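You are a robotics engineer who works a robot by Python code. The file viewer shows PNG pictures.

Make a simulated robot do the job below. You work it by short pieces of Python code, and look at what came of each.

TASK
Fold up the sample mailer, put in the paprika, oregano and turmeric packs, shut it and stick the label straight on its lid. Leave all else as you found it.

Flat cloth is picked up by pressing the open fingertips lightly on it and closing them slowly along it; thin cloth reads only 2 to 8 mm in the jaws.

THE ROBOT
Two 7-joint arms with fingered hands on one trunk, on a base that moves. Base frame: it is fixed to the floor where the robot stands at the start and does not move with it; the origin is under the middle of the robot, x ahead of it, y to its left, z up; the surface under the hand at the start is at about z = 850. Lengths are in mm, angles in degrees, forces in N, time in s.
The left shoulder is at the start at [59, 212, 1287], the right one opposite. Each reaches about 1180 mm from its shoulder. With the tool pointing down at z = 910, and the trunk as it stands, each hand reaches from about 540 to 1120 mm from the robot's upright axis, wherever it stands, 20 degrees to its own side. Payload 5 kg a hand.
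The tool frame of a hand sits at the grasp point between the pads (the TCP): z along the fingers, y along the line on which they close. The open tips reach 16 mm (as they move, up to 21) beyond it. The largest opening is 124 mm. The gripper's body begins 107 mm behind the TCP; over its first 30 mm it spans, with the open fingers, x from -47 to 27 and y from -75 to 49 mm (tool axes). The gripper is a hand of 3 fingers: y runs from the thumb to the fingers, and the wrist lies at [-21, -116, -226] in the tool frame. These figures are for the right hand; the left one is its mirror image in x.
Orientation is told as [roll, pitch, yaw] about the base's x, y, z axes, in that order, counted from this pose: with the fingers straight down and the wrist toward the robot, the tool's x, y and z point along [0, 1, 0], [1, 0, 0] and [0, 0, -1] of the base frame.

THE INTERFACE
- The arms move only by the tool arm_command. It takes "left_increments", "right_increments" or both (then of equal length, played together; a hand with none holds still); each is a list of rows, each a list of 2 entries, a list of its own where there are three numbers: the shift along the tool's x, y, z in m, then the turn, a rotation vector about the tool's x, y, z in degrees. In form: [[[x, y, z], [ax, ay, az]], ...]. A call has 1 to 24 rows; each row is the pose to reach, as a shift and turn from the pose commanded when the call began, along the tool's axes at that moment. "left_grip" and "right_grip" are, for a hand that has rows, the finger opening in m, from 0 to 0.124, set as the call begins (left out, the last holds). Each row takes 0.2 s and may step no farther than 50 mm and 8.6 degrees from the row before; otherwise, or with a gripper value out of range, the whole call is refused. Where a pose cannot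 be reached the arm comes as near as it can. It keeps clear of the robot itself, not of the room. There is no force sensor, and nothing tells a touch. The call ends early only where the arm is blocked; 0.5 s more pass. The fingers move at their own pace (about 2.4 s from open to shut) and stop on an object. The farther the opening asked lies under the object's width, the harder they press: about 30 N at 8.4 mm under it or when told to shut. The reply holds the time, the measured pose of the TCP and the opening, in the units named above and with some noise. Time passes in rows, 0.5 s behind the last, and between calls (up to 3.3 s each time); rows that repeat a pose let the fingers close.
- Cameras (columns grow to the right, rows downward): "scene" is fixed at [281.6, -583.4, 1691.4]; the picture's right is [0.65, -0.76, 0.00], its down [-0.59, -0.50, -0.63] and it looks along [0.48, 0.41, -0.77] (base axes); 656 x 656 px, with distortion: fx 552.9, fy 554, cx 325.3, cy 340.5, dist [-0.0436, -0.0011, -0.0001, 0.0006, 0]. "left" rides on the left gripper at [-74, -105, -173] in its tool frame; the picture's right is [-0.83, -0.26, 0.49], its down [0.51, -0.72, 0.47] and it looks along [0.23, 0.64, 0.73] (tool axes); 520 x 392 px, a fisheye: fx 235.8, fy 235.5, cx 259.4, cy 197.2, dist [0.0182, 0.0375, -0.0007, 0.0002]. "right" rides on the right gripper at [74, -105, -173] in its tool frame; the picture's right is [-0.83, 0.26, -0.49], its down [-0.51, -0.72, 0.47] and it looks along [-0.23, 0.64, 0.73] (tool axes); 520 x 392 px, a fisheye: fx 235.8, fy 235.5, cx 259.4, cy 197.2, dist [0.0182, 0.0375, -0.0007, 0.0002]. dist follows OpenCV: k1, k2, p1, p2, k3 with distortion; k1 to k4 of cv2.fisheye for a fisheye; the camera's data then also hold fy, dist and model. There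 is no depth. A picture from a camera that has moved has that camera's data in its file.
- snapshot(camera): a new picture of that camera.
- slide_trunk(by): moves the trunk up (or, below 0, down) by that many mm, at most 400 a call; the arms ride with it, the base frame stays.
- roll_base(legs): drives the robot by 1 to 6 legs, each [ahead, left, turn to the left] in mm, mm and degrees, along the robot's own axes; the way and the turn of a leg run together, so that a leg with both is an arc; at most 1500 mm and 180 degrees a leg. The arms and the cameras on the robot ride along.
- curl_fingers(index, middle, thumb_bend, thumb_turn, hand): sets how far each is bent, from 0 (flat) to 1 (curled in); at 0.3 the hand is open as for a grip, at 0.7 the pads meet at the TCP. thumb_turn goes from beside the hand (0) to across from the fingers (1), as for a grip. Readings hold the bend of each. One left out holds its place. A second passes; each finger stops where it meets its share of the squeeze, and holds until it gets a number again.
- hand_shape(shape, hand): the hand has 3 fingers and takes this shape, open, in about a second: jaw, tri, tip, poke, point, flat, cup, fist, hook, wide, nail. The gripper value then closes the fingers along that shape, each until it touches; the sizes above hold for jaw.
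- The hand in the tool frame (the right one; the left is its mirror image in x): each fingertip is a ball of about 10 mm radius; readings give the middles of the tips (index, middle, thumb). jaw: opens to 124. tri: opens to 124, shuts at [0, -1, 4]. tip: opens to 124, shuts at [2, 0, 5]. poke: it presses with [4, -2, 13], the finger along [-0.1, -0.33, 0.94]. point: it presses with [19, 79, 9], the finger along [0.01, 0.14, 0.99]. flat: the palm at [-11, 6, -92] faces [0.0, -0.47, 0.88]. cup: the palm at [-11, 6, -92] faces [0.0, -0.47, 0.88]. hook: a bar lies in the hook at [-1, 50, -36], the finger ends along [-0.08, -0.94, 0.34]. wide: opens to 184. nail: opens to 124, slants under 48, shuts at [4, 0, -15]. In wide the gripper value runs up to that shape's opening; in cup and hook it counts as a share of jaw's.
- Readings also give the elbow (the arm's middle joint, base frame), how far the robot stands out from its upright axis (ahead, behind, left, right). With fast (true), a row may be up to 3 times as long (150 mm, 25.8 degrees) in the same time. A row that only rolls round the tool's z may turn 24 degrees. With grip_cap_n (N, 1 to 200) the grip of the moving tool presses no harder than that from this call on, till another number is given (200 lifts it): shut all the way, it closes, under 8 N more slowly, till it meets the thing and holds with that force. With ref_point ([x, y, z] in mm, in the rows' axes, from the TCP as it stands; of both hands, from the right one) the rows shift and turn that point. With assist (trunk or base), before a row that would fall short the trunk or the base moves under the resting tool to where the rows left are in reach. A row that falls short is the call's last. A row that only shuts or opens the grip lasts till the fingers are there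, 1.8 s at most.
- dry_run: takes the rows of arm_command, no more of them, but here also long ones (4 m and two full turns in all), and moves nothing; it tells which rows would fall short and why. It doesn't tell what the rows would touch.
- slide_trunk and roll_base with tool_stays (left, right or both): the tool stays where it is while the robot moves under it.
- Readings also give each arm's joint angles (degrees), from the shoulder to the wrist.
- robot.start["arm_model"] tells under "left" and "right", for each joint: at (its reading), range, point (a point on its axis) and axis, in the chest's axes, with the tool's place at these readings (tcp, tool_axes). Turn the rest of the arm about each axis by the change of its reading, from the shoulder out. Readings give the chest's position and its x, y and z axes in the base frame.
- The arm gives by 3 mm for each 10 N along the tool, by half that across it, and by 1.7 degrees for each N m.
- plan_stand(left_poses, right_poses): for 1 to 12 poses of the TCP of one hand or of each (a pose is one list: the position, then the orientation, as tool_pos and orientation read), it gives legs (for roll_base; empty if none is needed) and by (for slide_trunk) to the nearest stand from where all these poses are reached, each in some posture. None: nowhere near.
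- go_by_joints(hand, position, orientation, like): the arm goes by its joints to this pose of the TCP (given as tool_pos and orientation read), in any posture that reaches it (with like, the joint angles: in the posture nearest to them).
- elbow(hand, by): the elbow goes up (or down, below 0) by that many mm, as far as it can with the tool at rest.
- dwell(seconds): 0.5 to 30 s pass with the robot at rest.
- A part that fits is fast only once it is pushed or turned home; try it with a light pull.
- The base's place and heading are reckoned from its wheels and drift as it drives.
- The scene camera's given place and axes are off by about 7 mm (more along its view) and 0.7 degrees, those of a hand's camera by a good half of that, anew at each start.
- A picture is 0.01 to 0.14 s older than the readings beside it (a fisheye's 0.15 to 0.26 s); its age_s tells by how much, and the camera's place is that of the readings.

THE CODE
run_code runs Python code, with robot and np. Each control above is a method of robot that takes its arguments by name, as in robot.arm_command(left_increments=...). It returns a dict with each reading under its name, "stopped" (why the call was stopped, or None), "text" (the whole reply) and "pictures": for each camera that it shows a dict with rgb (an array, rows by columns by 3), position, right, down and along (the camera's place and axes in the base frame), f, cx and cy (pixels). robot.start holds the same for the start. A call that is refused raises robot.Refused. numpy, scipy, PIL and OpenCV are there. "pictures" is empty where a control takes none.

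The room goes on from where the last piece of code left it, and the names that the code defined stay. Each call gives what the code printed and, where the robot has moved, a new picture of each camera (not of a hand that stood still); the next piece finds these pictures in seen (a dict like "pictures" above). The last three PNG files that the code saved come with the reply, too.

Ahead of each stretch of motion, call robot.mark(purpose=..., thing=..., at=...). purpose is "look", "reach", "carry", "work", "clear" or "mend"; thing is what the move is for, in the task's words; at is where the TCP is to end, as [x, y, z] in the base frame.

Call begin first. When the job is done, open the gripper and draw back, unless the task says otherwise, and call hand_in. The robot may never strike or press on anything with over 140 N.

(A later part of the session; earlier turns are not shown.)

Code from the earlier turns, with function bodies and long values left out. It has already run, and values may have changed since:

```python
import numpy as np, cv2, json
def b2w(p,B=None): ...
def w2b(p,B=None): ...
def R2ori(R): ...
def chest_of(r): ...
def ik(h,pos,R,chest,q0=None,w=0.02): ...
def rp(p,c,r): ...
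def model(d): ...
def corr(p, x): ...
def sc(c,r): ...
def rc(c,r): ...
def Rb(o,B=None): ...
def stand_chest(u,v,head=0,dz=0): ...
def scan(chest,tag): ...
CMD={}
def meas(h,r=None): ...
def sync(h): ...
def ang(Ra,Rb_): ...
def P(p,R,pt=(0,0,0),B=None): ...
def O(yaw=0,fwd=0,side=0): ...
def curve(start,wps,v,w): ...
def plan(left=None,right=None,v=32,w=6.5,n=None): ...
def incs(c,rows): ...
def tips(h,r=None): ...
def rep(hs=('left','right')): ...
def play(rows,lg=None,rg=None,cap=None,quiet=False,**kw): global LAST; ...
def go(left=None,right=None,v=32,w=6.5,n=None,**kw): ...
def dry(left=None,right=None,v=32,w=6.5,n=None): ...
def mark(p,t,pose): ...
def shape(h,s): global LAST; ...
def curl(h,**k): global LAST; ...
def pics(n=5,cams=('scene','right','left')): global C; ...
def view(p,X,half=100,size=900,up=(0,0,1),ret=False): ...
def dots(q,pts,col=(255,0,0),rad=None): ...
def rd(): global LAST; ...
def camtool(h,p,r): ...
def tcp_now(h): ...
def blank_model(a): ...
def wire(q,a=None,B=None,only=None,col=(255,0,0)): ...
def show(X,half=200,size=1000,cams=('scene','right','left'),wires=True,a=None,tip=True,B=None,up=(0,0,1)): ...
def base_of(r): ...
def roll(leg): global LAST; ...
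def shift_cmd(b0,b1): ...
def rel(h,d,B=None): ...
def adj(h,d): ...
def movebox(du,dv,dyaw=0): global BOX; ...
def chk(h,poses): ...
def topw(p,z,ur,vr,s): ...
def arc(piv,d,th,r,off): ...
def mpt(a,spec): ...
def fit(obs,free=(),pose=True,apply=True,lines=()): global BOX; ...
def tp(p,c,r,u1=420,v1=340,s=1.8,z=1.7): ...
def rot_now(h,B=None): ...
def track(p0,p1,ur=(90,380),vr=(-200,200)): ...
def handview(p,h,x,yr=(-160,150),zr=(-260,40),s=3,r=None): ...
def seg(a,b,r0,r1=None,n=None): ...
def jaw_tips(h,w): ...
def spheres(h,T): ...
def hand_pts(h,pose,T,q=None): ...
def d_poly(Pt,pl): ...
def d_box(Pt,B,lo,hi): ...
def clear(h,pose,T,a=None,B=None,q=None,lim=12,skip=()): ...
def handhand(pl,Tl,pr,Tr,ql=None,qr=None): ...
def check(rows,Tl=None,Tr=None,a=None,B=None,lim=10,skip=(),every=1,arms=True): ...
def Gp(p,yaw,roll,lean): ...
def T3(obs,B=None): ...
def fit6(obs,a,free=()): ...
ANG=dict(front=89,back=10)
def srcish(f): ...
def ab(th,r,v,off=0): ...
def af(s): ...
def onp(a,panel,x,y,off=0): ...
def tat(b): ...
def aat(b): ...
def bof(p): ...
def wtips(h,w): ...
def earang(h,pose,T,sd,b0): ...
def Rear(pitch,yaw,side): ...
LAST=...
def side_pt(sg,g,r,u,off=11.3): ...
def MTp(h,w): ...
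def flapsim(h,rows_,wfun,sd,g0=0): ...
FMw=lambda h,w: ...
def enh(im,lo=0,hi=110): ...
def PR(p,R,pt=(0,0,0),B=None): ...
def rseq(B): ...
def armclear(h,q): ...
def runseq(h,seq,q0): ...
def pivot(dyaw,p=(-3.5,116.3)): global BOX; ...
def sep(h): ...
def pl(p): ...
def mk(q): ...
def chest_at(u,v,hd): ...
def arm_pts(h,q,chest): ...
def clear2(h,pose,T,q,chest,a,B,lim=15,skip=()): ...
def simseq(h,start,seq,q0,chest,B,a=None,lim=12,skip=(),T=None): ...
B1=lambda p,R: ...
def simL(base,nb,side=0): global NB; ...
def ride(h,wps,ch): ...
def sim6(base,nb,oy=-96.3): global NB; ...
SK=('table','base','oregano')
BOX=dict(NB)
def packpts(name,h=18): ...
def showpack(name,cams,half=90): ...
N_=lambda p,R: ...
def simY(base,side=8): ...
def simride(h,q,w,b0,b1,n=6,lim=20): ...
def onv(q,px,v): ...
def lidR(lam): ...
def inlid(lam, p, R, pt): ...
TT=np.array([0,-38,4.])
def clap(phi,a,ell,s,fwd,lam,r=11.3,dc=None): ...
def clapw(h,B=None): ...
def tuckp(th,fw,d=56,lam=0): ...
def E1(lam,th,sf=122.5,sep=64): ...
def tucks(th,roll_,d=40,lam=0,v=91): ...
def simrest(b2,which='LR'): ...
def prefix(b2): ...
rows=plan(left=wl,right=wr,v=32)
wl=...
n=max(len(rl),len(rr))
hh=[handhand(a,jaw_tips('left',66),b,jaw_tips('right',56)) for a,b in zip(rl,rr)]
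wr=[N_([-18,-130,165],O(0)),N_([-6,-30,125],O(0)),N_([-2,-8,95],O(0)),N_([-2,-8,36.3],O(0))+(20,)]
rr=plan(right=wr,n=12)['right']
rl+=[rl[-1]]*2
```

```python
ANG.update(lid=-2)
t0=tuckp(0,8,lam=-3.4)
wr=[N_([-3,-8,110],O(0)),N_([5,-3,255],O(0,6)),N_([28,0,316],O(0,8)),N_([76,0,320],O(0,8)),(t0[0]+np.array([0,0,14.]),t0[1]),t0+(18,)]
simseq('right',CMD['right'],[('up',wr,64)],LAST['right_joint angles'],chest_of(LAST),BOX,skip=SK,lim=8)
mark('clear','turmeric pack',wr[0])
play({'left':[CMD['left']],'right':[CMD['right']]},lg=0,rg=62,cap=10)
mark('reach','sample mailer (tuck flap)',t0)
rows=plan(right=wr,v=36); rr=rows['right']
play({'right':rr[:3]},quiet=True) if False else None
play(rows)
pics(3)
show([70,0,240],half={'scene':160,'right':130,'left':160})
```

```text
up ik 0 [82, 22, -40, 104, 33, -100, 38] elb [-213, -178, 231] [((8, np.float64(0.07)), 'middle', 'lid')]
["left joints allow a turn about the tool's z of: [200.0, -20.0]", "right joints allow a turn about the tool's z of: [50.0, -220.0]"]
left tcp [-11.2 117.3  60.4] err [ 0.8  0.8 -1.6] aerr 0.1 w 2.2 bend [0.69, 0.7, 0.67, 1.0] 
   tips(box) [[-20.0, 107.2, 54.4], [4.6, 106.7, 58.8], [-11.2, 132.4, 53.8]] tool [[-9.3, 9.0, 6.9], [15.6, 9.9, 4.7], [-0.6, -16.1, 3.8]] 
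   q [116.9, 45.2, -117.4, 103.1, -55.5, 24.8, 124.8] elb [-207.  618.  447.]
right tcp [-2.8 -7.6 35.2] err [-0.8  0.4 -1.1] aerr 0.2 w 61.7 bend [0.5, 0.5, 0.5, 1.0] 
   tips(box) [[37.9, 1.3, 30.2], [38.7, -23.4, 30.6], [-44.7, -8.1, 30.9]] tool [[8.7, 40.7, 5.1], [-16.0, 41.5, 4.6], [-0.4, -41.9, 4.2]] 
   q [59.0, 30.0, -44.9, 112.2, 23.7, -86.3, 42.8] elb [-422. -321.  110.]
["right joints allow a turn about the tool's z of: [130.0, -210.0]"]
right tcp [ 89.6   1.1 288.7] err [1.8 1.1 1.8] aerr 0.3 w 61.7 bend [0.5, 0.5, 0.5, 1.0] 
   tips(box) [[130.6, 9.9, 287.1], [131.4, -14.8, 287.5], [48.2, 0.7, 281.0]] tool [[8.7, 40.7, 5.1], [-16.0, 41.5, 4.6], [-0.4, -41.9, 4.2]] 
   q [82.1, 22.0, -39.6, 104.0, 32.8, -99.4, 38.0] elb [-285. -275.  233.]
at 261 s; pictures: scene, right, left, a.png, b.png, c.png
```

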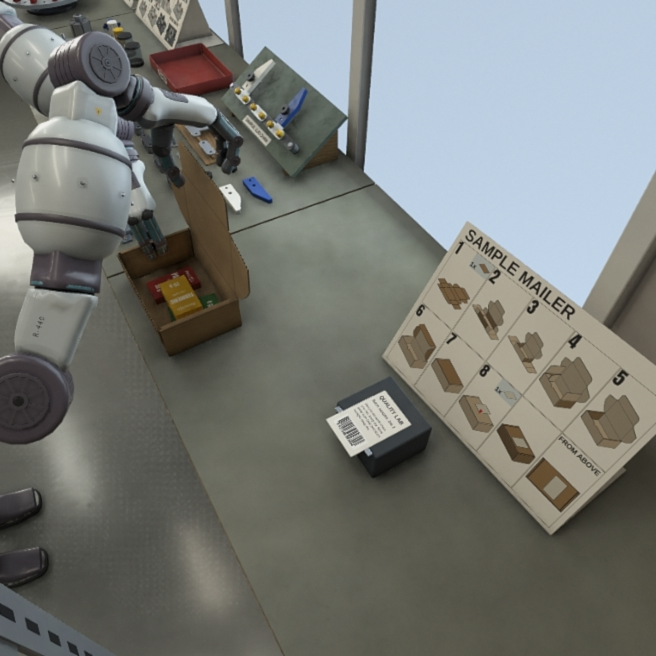

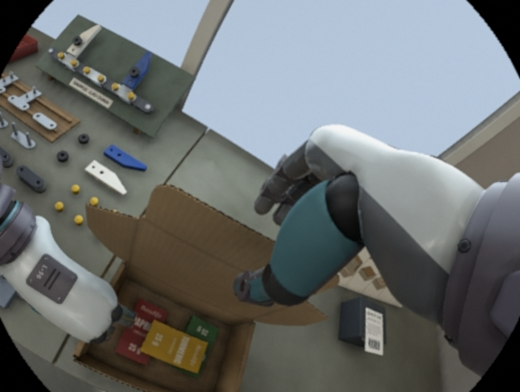

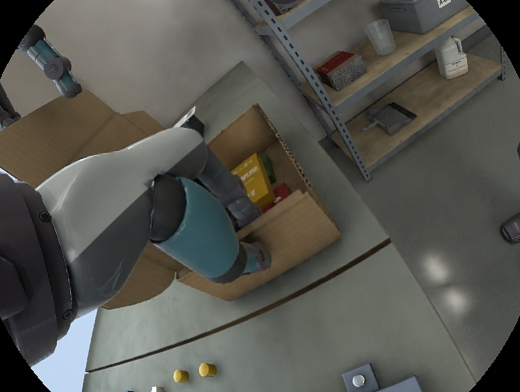

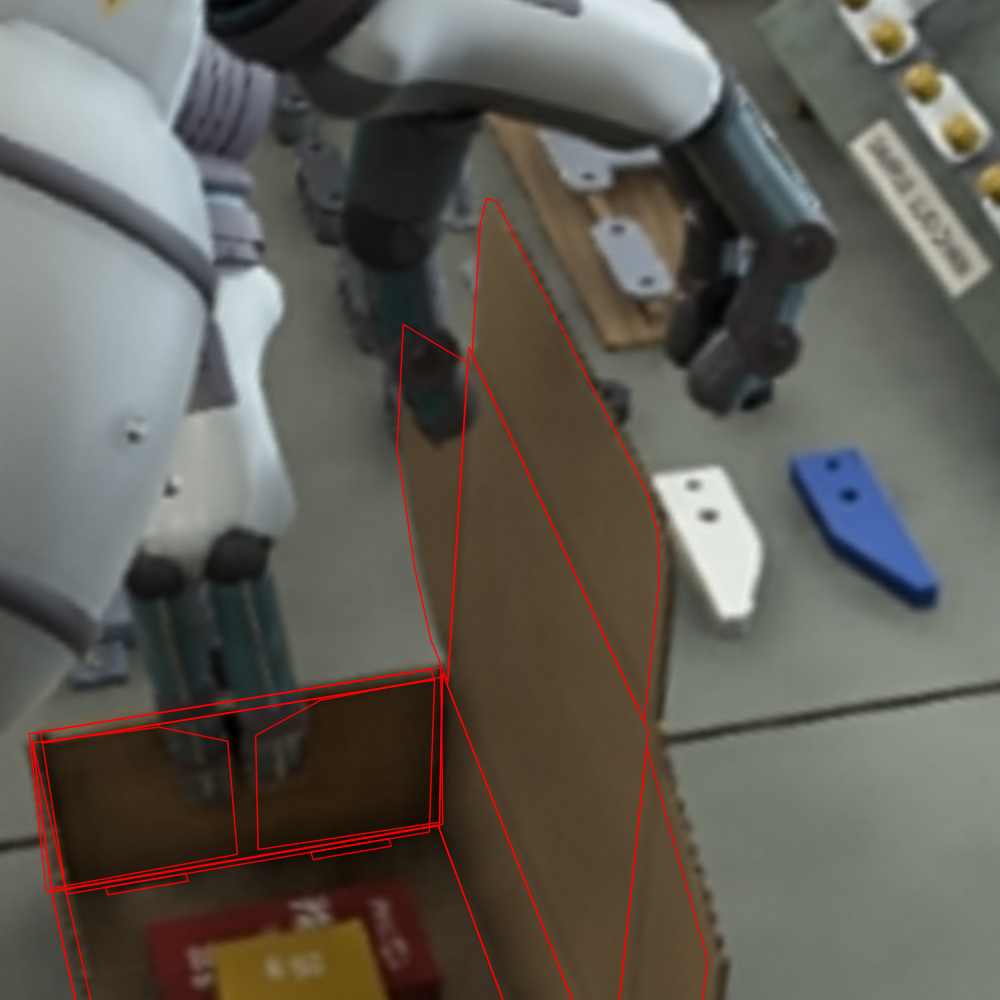

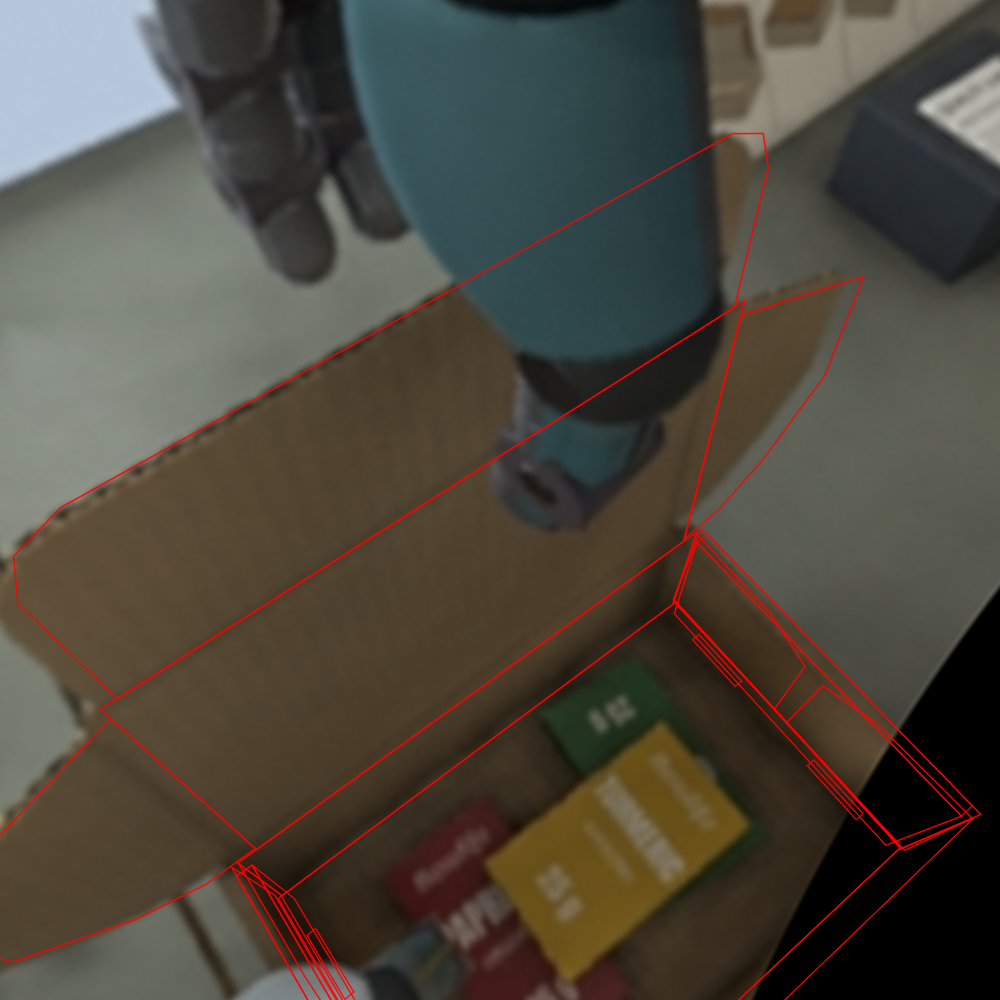

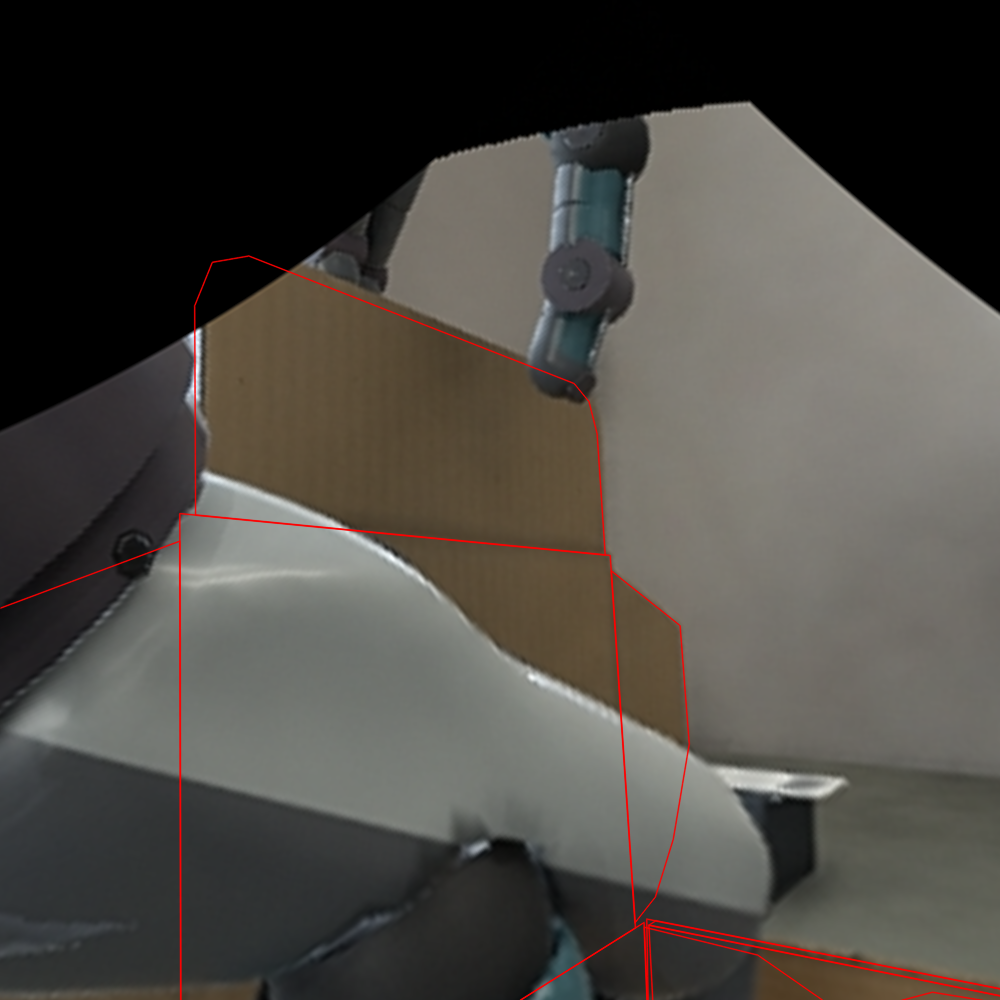

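```python
t0=tuckp(0,8,d=53,lam=-3.4)
mark('work','sample mailer (fold the tuck flap)',tuckp(104,92,d=53,lam=-1))
play({'right':[t0]},rg=0,cap=20)
ths=[12,24,36,48,60,72,84,94,104]
wr=[tuckp(t,10+0.79*t,d=53,lam=-3.4+2.4*min(1,t/60)) for t in ths]
rows=plan(right=wr,v=20,w=7)
print(min(handhand(CMD['left'],LAST['left_fingertips'],b,jaw_tips('right',2)) for b in rows['right']),len(rows['right']))
simseq('right',CMD['right'],[('fold',wr,2)],LAST['right_joint angles'],chest_of(LAST),BOX,skip=SK+('tuck',),lim=15)
dry(right=wr,v=20,w=7)
```

```text
["right joints allow a turn about the tool's z of: [130.0, -210.0]"]
right tcp [ 89.3   0.  283.3] err [ 1.6  0.  -0.6] aerr 0.1 w 46.9 bend [0.55, 0.55, 0.53, 1.0] 
   tips(box) [[122.1, 7.7, 281.6], [122.1, -14.4, 281.5], [56.1, -0.4, 276.6]] tool [[7.7, 32.6, 4.3], [-14.4, 32.6, 4.4], [-0.5, -33.6, 4.0]] 
   q [81.8, 22.2, -39.6, 104.0, 32.8, -99.2, 37.9] elb [-285. -274.  229.]
(70, 'index', 'thumb') 13
fold ik 0 [41, 31, -46, 112, -98, -47, 114] elb [-465, -209, 42] []
13 rows: every row is in reach
right fingertips at the last pose, as now bent (base frame): [[719.0, 142.0, 1075.0], [710.0, 121.0, 1078.0], [715.0, 135.0, 1050.0]]
at 263 s; pictures: scene, right
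```

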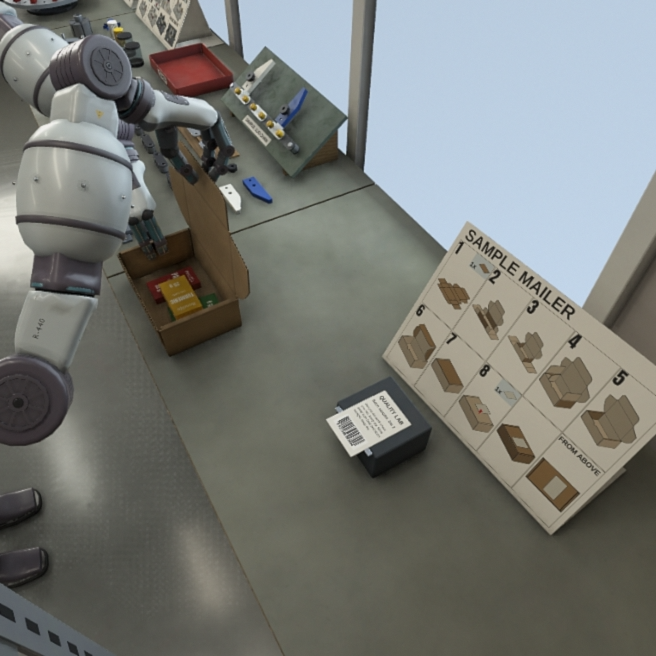

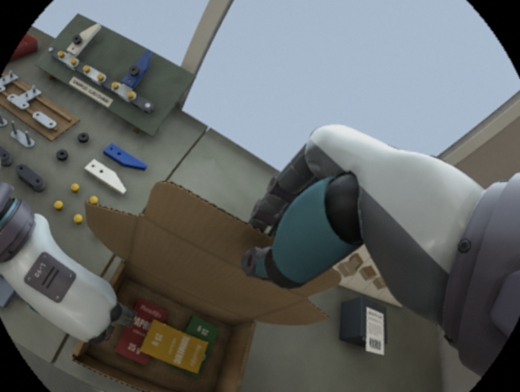

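```python
r=robot.snapshot(camera='right'); print(r['text'])
```

```text
taken
at 263 s; pictures: none, as the robot has not moved
```

```python
play(rows)
rep(['left'])
pics(3)
ANG.update(lid=0,tuck=104)
show([50,0,200],half={'scene':160,'right':170,'left':160})
```

```text
["right joints allow a turn about the tool's z of: [190.0, -270.0]"]
right tcp [ 21.    0.4 217.7] err [-1.5  0.4  2.9] aerr 0.6 w 0.0 bend [0.69, 0.71, 0.69, 1.0] 
   tips(box) [[26.8, 8.6, 223.9], [25.0, -14.4, 224.8], [24.3, 0.6, 206.8]] tool [[8.2, 6.0, 6.0], [-14.9, 6.9, 4.3], [0.2, -11.0, 3.0]] 
   q [37.3, 27.1, -40.0, 111.7, -102.9, -42.1, 115.8] elb [-556. -278.   20.]
left tcp [-11.5 116.7  60.6] err [ 0.5  0.2 -1.4] aerr 0.1 w 2.5 bend [0.69, 0.7, 0.67, 1.0] 
   tips(box) [[-19.0, 107.6, 55.9], [4.3, 106.1, 59.0], [-11.5, 131.9, 54.1]] tool [[-7.9, 8.3, 5.6], [15.6, 9.9, 4.7], [-0.6, -16.1, 3.8]] 
   q [117.2, 45.2, -117.5, 103.2, -55.6, 24.7, 125.0] elb [-207.  618.  447.]
at 266 s; pictures: scene, right, a.png, b.png, c.png
```

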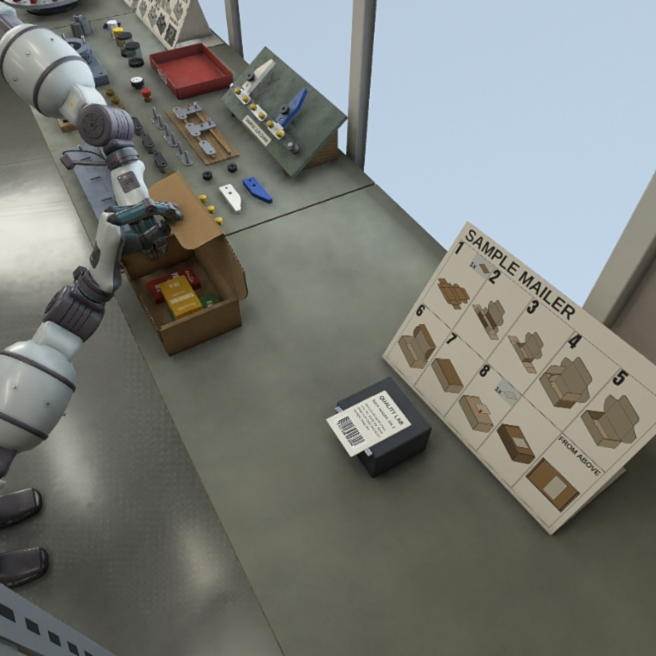

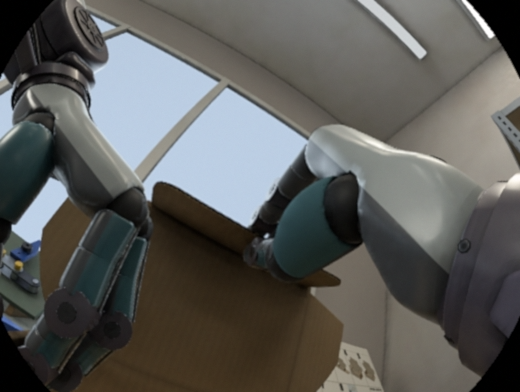

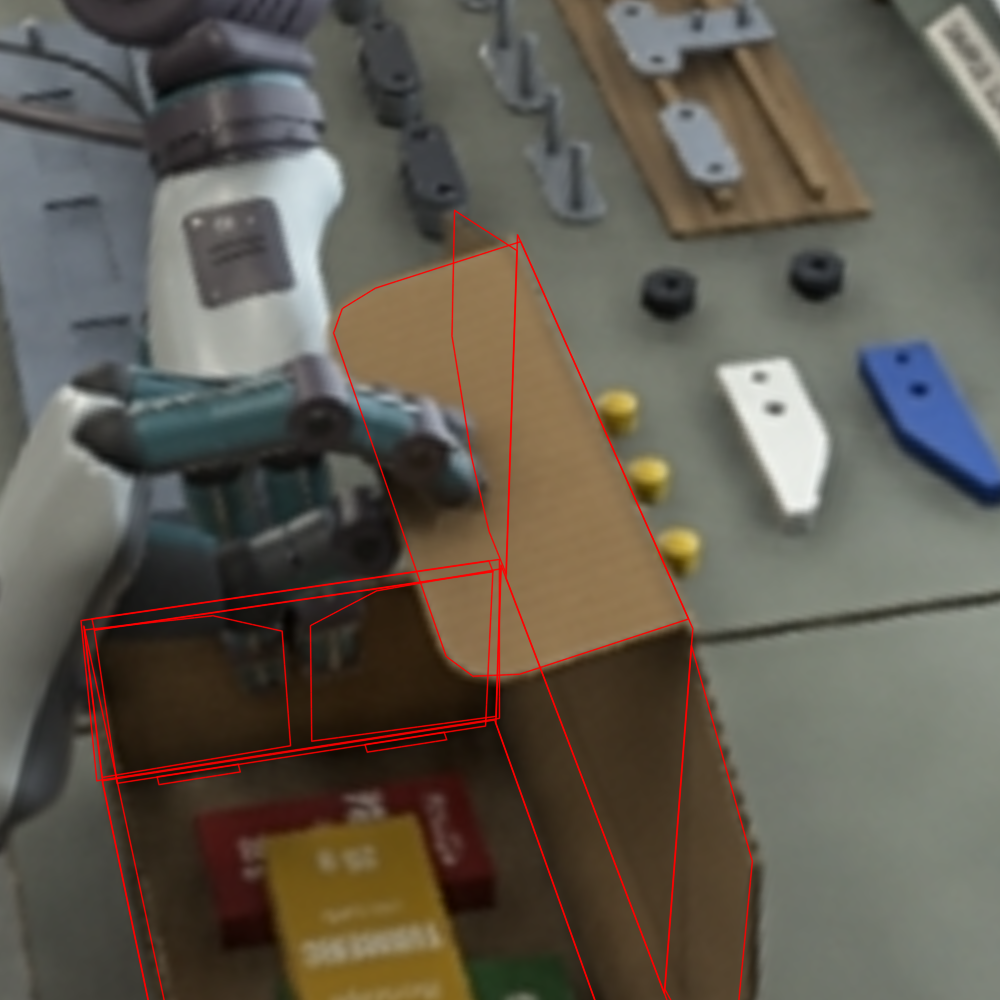

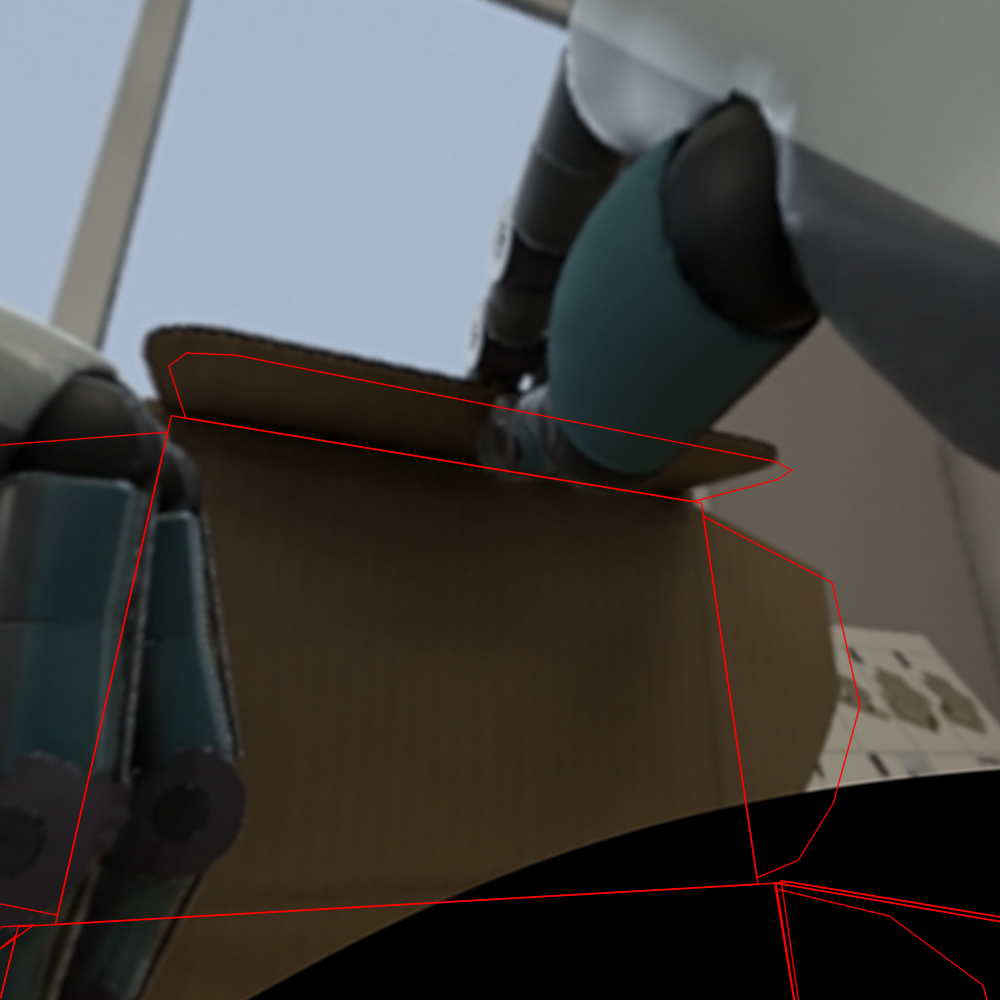

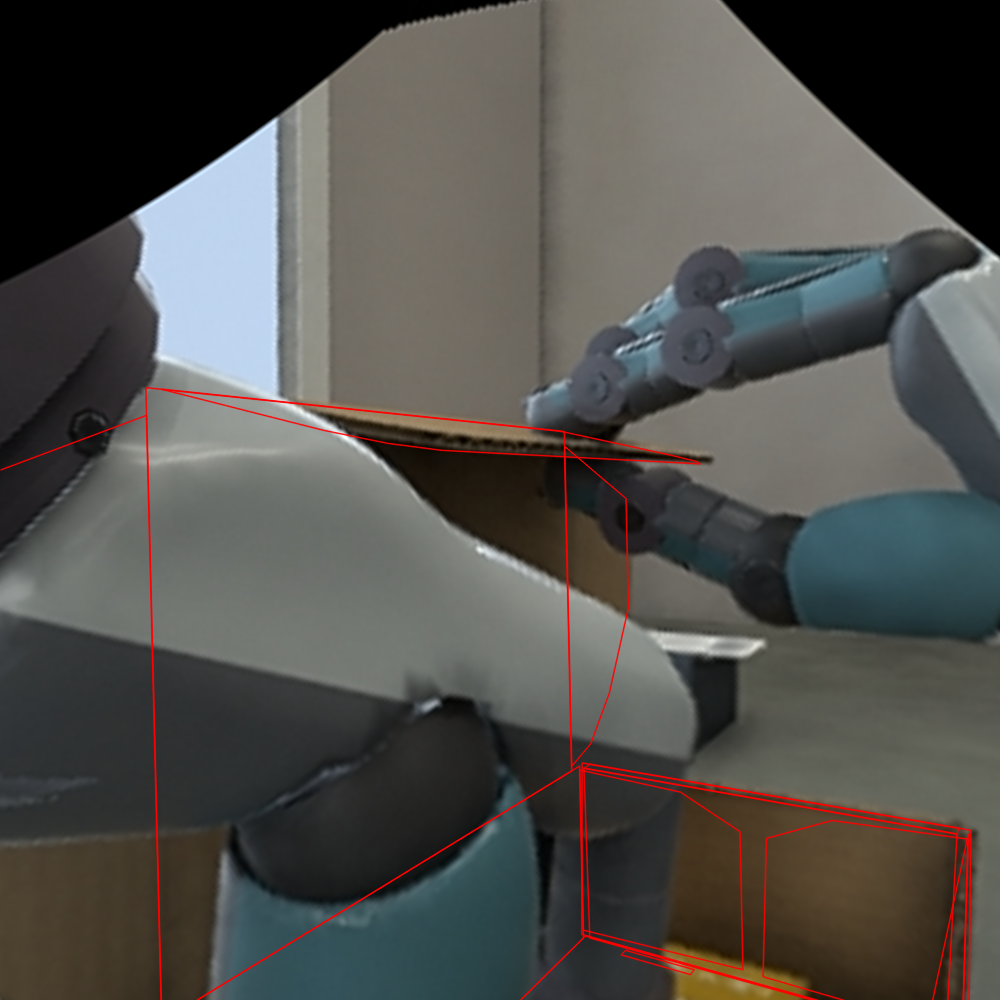

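```python
ANG.update(tuck=68,lid=0)
Tj=lambda h: jaw_tips(h,56)
def pushsim(h,pose,lam,phi0,a):
    k='dL' if h=='left' else 'dR'; D=hand_pts(h,pose,Tj(h)); S=np.vstack([D['thumb'],D['thumb_tip']]); phi=phi0
    while phi<130:
        pl_=b2w(blank_model(dict(a,lid=lam,**{k:phi}))[k]); d=d_poly(S[:,:3],pl_)-S[:,3]-1.25
        if d.min()>-0.2: break
        phi+=1
    i=d.argmin(); aa=dict(a,lid=lam,**{k:phi})
    return phi,(i,round(d.min(),1)),[c for c in clear(h,pose,Tj(h),aa,None,None,9,SK) if not (c[1].startswith('thumb') and c[2]==k)][:5]
CL=[(0,45,14,90,32,-3,None),(4,43,15,90,32,6,None),(20,36,17,90,32,8,None),(40,34,18,90,32,8,None),(58,34,19,90,32,8,None),(78,37,0,91,30,8,44),(98,38,0,92,28,8,41),(98,40,0,94,24,30,40),(98,42,0,96,20,50,40)]
cw=clapw('left'); phi=0; a=dict(ANG,back=90)
for i in range(len(cw)-1):
    T_,f=curve(cw[i],[cw[i+1]],10,5)
    for s in ((0,.5,1) if i==0 else (.5,1)):
        lam=CL[i][5]*(1-s)+CL[i+1][5]*s; ps=f(s); phi,ct,cl=pushsim('left',ps,lam,max(0,phi-3),a)
        print(i,s,'lam',lam,'phi',phi,ct,'thumb',w2b(ps[0]+ps[1]@TT).round(),cl)
```

```text
0 0 lam -3 phi 4 (np.int64(13), np.float64(-0.0)) thumb [ 99. 175. 166.] []
0 0.5 lam 1.5 phi 6 (np.int64(13), np.float64(-0.2)) thumb [ 89. 174. 167.] []
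0 1 lam 6 phi 8 (np.int64(13), np.float64(-0.1)) thumb [ 80. 174. 168.] []
1 0.5 lam 7.0 phi 17 (np.int64(12), np.float64(0.5)) thumb [ 71. 173. 167.] []
1 1 lam 8 phi 24 (np.int64(12), np.float64(0.1)) thumb [ 61. 172. 166.] []
2 0.5 lam 8.0 phi 34 (np.int64(12), np.float64(-0.1)) thumb [ 51. 166. 165.] []
2 1 lam 8 phi 44 (np.int64(12), np.float64(0.8)) thumb [ 42. 160. 163.] []
3 0.5 lam 8.0 phi 53 (np.int64(12), np.float64(0.7)) thumb [ 35. 152. 162.] [(8, 'index', 'lid'), (9, 'index', 'tuck'), (9, 'index_tip', 'dL'), (9, 'index_tip', 'lid')]
3 1 lam 8 phi 62 (np.int64(13), np.float64(0.9)) thumb [ 29. 144. 162.] [(2, 'index', 'lid'), (2, 'index', 'tuck'), (2, 'index_tip', 'lid'), (5, 'index_tip', 'dL'), (7, 'index', 'dL')]
4 0.5 lam 8.0 phi 70 (np.int64(18), np.float64(0.0)) thumb [ 26. 136. 162.] [(-1, 'index', 'lid'), (-1, 'index', 'tuck'), (-1, 'index_tip', 'lid')]
4 1 lam 8 phi 80 (np.int64(18), np.float64(0.1)) thumb [ 23. 129. 162.] [(-4, 'index', 'lid'), (-4, 'index', 'tuck'), (-4, 'index_tip', 'lid')]
5 0.5 lam 8.0 phi 90 (np.int64(18), np.float64(0.2)) thumb [ 22. 122. 162.] [(-5, 'index_tip', 'lid'), (-4, 'index', 'lid'), (-4, 'index', 'tuck')]
5 1 lam 8 phi 100 (np.int64(18), np.float64(0.1)) thumb [ 21. 114. 163.] [(-6, 'index_tip', 'lid'), (-5, 'index', 'lid'), (-5, 'index', 'tuck')]
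6 0.5 lam 19.0 phi 100 (np.int64(18), np.float64(0.1)) thumb [  7. 115. 150.] [(-5, 'index_tip', 'lid'), (-4, 'index', 'lid'), (-4, 'index', 'tuck')]
6 1 lam 30 phi 100 (np.int64(18), np.float64(0.1)) thumb [ -7. 115. 138.] [(-5, 'index_tip', 'lid'), (-4, 'index', 'lid'), (-4, 'index', 'tuck')]
7 0.5 lam 40.0 phi 100 (np.int64(18), np.float64(0.1)) thumb [-15. 115. 122.] [(-5, 'index_tip', 'lid'), (-3, 'index', 'lid'), (-3, 'index', 'tuck')]
7 1 lam 50 phi 100 (np.int64(18), np.float64(0.2)) thumb [-24. 115. 107.] [(-6, 'index_tip', 'lid'), (-3, 'index', 'lid'), (-3, 'index', 'tuck')]
at 266 s; pictures: none, as the robot has not moved
```

```python
WJ=64; TT=np.array([0,-42,4.]); Tj=lambda h: jaw_tips(h,WJ)
CL=[(0,45,14,90,32,-4,None),(4,43,15,90,32,5,None),(20,36,17,90,32,7,None),(40,34,18,90,32,7,None),(58,34,19,90,32,7,None),(78,37,0,91,30,7,44),(97,38,0,92,28,8,41),(97,40,0,94,24,31,40),(97,42,0,96,20,54,40)]
def TP(h,p,R): return (P if h=='left' else PR)(p,R,TT)
def toclap(h,var=0):
    cw=clapw(h); tail=[TP(h,[60,215,188],O(-42,32)),TP(h,[104,200,176],O(-45,29))]
    if h=='left': return [N_([-12,120,105],O(-85,12,5)),TP(h,[-5,215,160],O(-60,24))]+tail
    if var==0: return [N_([14,0,234],O(0,84)),N_([-38,-30,245],O(0,62)),TP(h,[-40,170,215],O(-18,36))]+tail
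    if var==1: return [N_([14,0,234],O(0,84)),N_([-38,-20,248],O(0,55)),TP(h,[-60,130,235],O(-5,22)),TP(h,[0,210,205],O(-28,22))]+tail
    if var==2: return [N_([14,0,234],O(0,84)),N_([-38,-30,245],O(20,80)),TP(h,[-30,150,205],O(-50,65)),TP(h,[20,215,190],O(-55,45))]+tail
At=dict(ANG,back=89)
for var in (0,1,2):
    cw=clapw('right'); print(var)
    simseq('right',CMD['right'],[('toclap',toclap('right',var),WJ,At),('clap',cw[0:7],WJ,lambda s:dict(At,dR=98*s,lid=7)),('lower',cw[7:],WJ,lambda s:dict(At,dR=98,lid=8+46*s))],LAST['right_joint angles'],chest_of(LAST),BOX,skip=SK+('tuck','dR','lid'),lim=20)
cw=clapw('left')
simseq('left',CMD['left'],[('toclap',toclap('left'),WJ,At),('clap',cw[0:7],WJ,lambda s:dict(At,dL=98*s,lid=7)),('lower',cw[7:],WJ,lambda s:dict(At,dL=98,lid=8+46*s))],LAST['left_joint angles'],chest_of(LAST),BOX,skip=SK+('tuck','dL','lid'),lim=20)
```

```text
0
toclap ik 0 [80, 51, -52, 87, 106, -42, -40] elb [-356, -357, 282] [((30, np.float64(0.71)), 'forearm', 'shelf'), ((35, np.float64(0.71)), 'upper', 'shelf')]
clap ik 0 [68, 56, -49, 111, 67, -28, -3] elb [-420, -378, 252] []
lower ik 0 [34, 53, -32, 116, 34, 9, -18] elb [-551, -348, 144] [((10, np.float64(1.0)), 'thumb_tip', 'iR'), ((10, np.float64(1.0)), 'thumb_tip', 'oR'), ((10, np.float64(1.0)), 'thumb_tip', 'sR'), ((11, np.float64(1.0)), 'thumb', 'oR'), ((11, np.float64(1.0)), 'thumb', 'sR'), ((12, np.float64(1.0)), 'thumb', 'iR')]
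1
toclap ik 0 [70, 44, -34, 87, 93, -52, -37] elb [-350, -321, 217] []
clap ik 0 [56, 47, -30, 111, 67, -40, -12] elb [-425, -332, 171] []
lower ik 0 [37, 56, -38, 116, 52, 12, -33] elb [-541, -363, 166] [((10, np.float64(1.0)), 'thumb_tip', 'iR'), ((10, np.float64(1.0)), 'thumb_tip', 'oR'), ((10, np.float64(1.0)), 'thumb_tip', 'sR'), ((11, np.float64(1.0)), 'thumb', 'oR'), ((11, np.float64(1.0)), 'thumb', 'sR'), ((12, np.float64(1.0)), 'thumb', 'iR')]
2
toclap ik 86 [96, 56, -78, 87, -57, 31, 132] elb [-353, -378, 360] [((29, np.float64(0.68)), 'forearm', 'shelf'), ((34, np.float64(0.68)), 'upper', 'shelf')]
clap ik 0 [130, 57, -128, 111, -43, -9, 131] elb [-366, -388, 500] [((51, np.float64(0.57)), 'forearm', 'shelf'), ((56, np.float64(0.57)), 'upper', 'shelf')]
lower ik 0 [107, 62, -125, 116, -87, -48, 124] elb [-398, -406, 391] [((10, np.float64(1.0)), 'thumb_tip', 'iR'), ((10, np.float64(1.0)), 'thumb_tip', 'oR'), ((10, np.float64(1.0)), 'thumb_tip', 'sR'), ((11, np.float64(1.0)), 'thumb', 'oR'), ((11, np.float64(1.0)), 'thumb', 'sR'), ((12, np.float64(1.0)), 'thumb', 'iR')]
toclap ik 0 [140, 46, -140, 106, -25, -13, 132] elb [-179, 734, 572] []
clap ik 0 [140, 37, -141, 122, -12, -45, 123] elb [-145, 671, 592] []
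lower ik 0 [119, 32, -144, 124, -48, -87, 102] elb [-98, 632, 451] [((10, np.float64(1.0)), 'thumb_tip', 'iL'), ((10, np.float64(1.0)), 'thumb_tip', 'oL'), ((10, np.float64(1.0)), 'thumb_tip', 'sL'), ((11, np.float64(1.0)), 'thumb', 'oL'), ((11, np.float64(1.0)), 'thumb', 'sL'), ((12, np.float64(1.0)), 'thumb', 'iL')]
at 266 s; pictures: none, as the robot has not moved
```

```python
wl=toclap('left'); wr=toclap('right',1)
simseq('right',wr[0],[('toclap',wr[1:],WJ,dict(At,tuck=68))],LAST['right_joint angles'],chest_of(LAST),BOX,skip=SK,lim=14)
simseq('left',wl[0],[('toclap',wl[1:],WJ,At)],LAST['left_joint angles'],chest_of(LAST),BOX,skip=SK,lim=14)
rows=plan(left=wl,right=wr,v=32,w=7.5)
print(len(rows['left']),min(handhand(a,Tj('left'),b,Tj('right')) for a,b in zip(rows['left'],rows['right'])))
dry(left=wl,right=wr,v=32,w=7.5)
```

```text
toclap ik 0 [71, 45, -37, 87, 95, -50, -37] elb [-352, -328, 227] [((5, np.float64(0.5)), 'index_tip', 'tuck'), ((11, np.float64(0.05)), 'middle_tip', 'tuck'), ((13, np.float64(0.5)), 'index', 'tuck')]
toclap ik 0 [140, 46, -140, 106, -25, -13, 132] elb [-179, 734, 572] [((0, np.float64(0.6)), 'middle_tip', 'dL'), ((6, np.float64(0.6)), 'middle', 'dL'), ((9, np.float64(0.7)), 'index_tip', 'dL'), ((14, np.float64(0.6)), 'index', 'dL')]
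17 (62, 'middle', 'thumb')
17 rows: every row is in reach
left fingertips at the last pose, as now bent (base frame): [[865.0, 256.0, 1050.0], [887.0, 265.0, 1051.0], [862.0, 279.0, 1039.0]]
right fingertips at the last pose, as now bent (base frame): [[757.0, -53.0, 1048.0], [767.0, -74.0, 1050.0], [746.0, -67.0, 1043.0]]
at 266 s; pictures: scene
```

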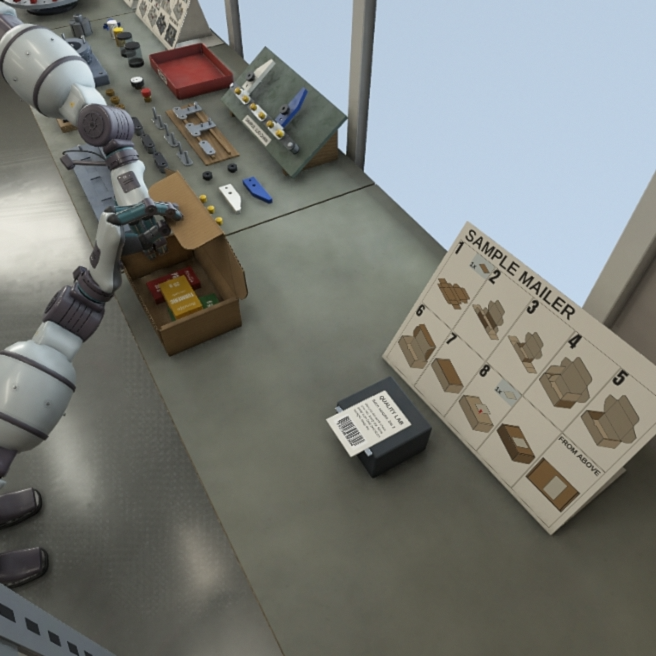

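```python
tail=lambda h:[TP(h,[58,225,192],O(-42,31)),TP(h,[104,200,176],O(-45,29))]
wl=[N_([-12,120,105],O(-85,12,5)),TP('left',[-8,228,176],O(-60,24))]+tail('left')
wr=[N_([14,0,236],O(0,84)),N_([-42,-20,252],O(0,55)),TP('right',[-70,135,243],O(-5,22)),TP('right',[-5,215,208],O(-28,22))]+tail('right')
simseq('right',wr[0],[('toclap',wr[1:],WJ,dict(At,tuck=68))],LAST['right_joint angles'],chest_of(LAST),BOX,skip=SK,lim=14)
simseq('left',wl[0],[('toclap',wl[1:],WJ,At)],LAST['left_joint angles'],chest_of(LAST),BOX,skip=SK,lim=14)
rows=plan(left=wl,right=wr,v=32,w=7.5)
mark('reach','sample mailer (dust flaps)',wr[-1])
play(rows,lg=WJ,rg=WJ,cap=200)
pics(4)
show([50,0,150],half={'scene':230,'right':200,'left':200})
```

```text
toclap ik 0 [71, 45, -36, 87, 95, -50, -37] elb [-352, -327, 225] [((13, np.float64(0.05)), 'index_tip', 'tuck'), ((13, np.float64(0.05)), 'middle_tip', 'tuck')]
toclap ik 0 [139, 46, -138, 106, -22, -13, 129] elb [-180, 738, 567] [((12, np.float64(0.55)), 'middle_tip', 'dL')]
["left joints allow a turn about the tool's z of: [360.0, -140.0]", "right joints allow a turn about the tool's z of: [190.0, -140.0]"]
left tcp [127.9 175.  199.5] err [-0.7 -0.4 -0.4] aerr 0.2 w 62.1 bend [0.49, 0.49, 0.5, 1.0] 
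   tips(box) [[149.7, 141.8, 214.6], [166.6, 158.0, 214.7], [103.0, 200.5, 174.7]] tool [[-8.0, 41.3, 5.7], [15.4, 41.7, 5.8], [0.4, -43.2, 4.3]] 
   q [136.6, 47.7, -135.4, 106.4, -16.0, -12.5, 121.0] elb [-243.  646.  558.]
right tcp [ 128.7 -174.3  199.3] err [ 0.1  1.1 -0.6] aerr 0.3 w 63.2 bend [0.5, 0.49, 0.49, 1.0] 
   tips(box) [[150.9, -142.0, 214.8], [167.5, -157.7, 214.8], [103.1, -200.1, 173.8]] tool [[7.2, 41.2, 5.2], [-15.7, 41.8, 5.4], [-0.3, -44.1, 4.6]] 
   q [68.9, 42.6, -31.6, 86.4, 92.2, -53.3, -37.5] elb [-422. -410.  208.]
at 271 s; pictures: scene, right, left, a.png, b.png, c.png
```

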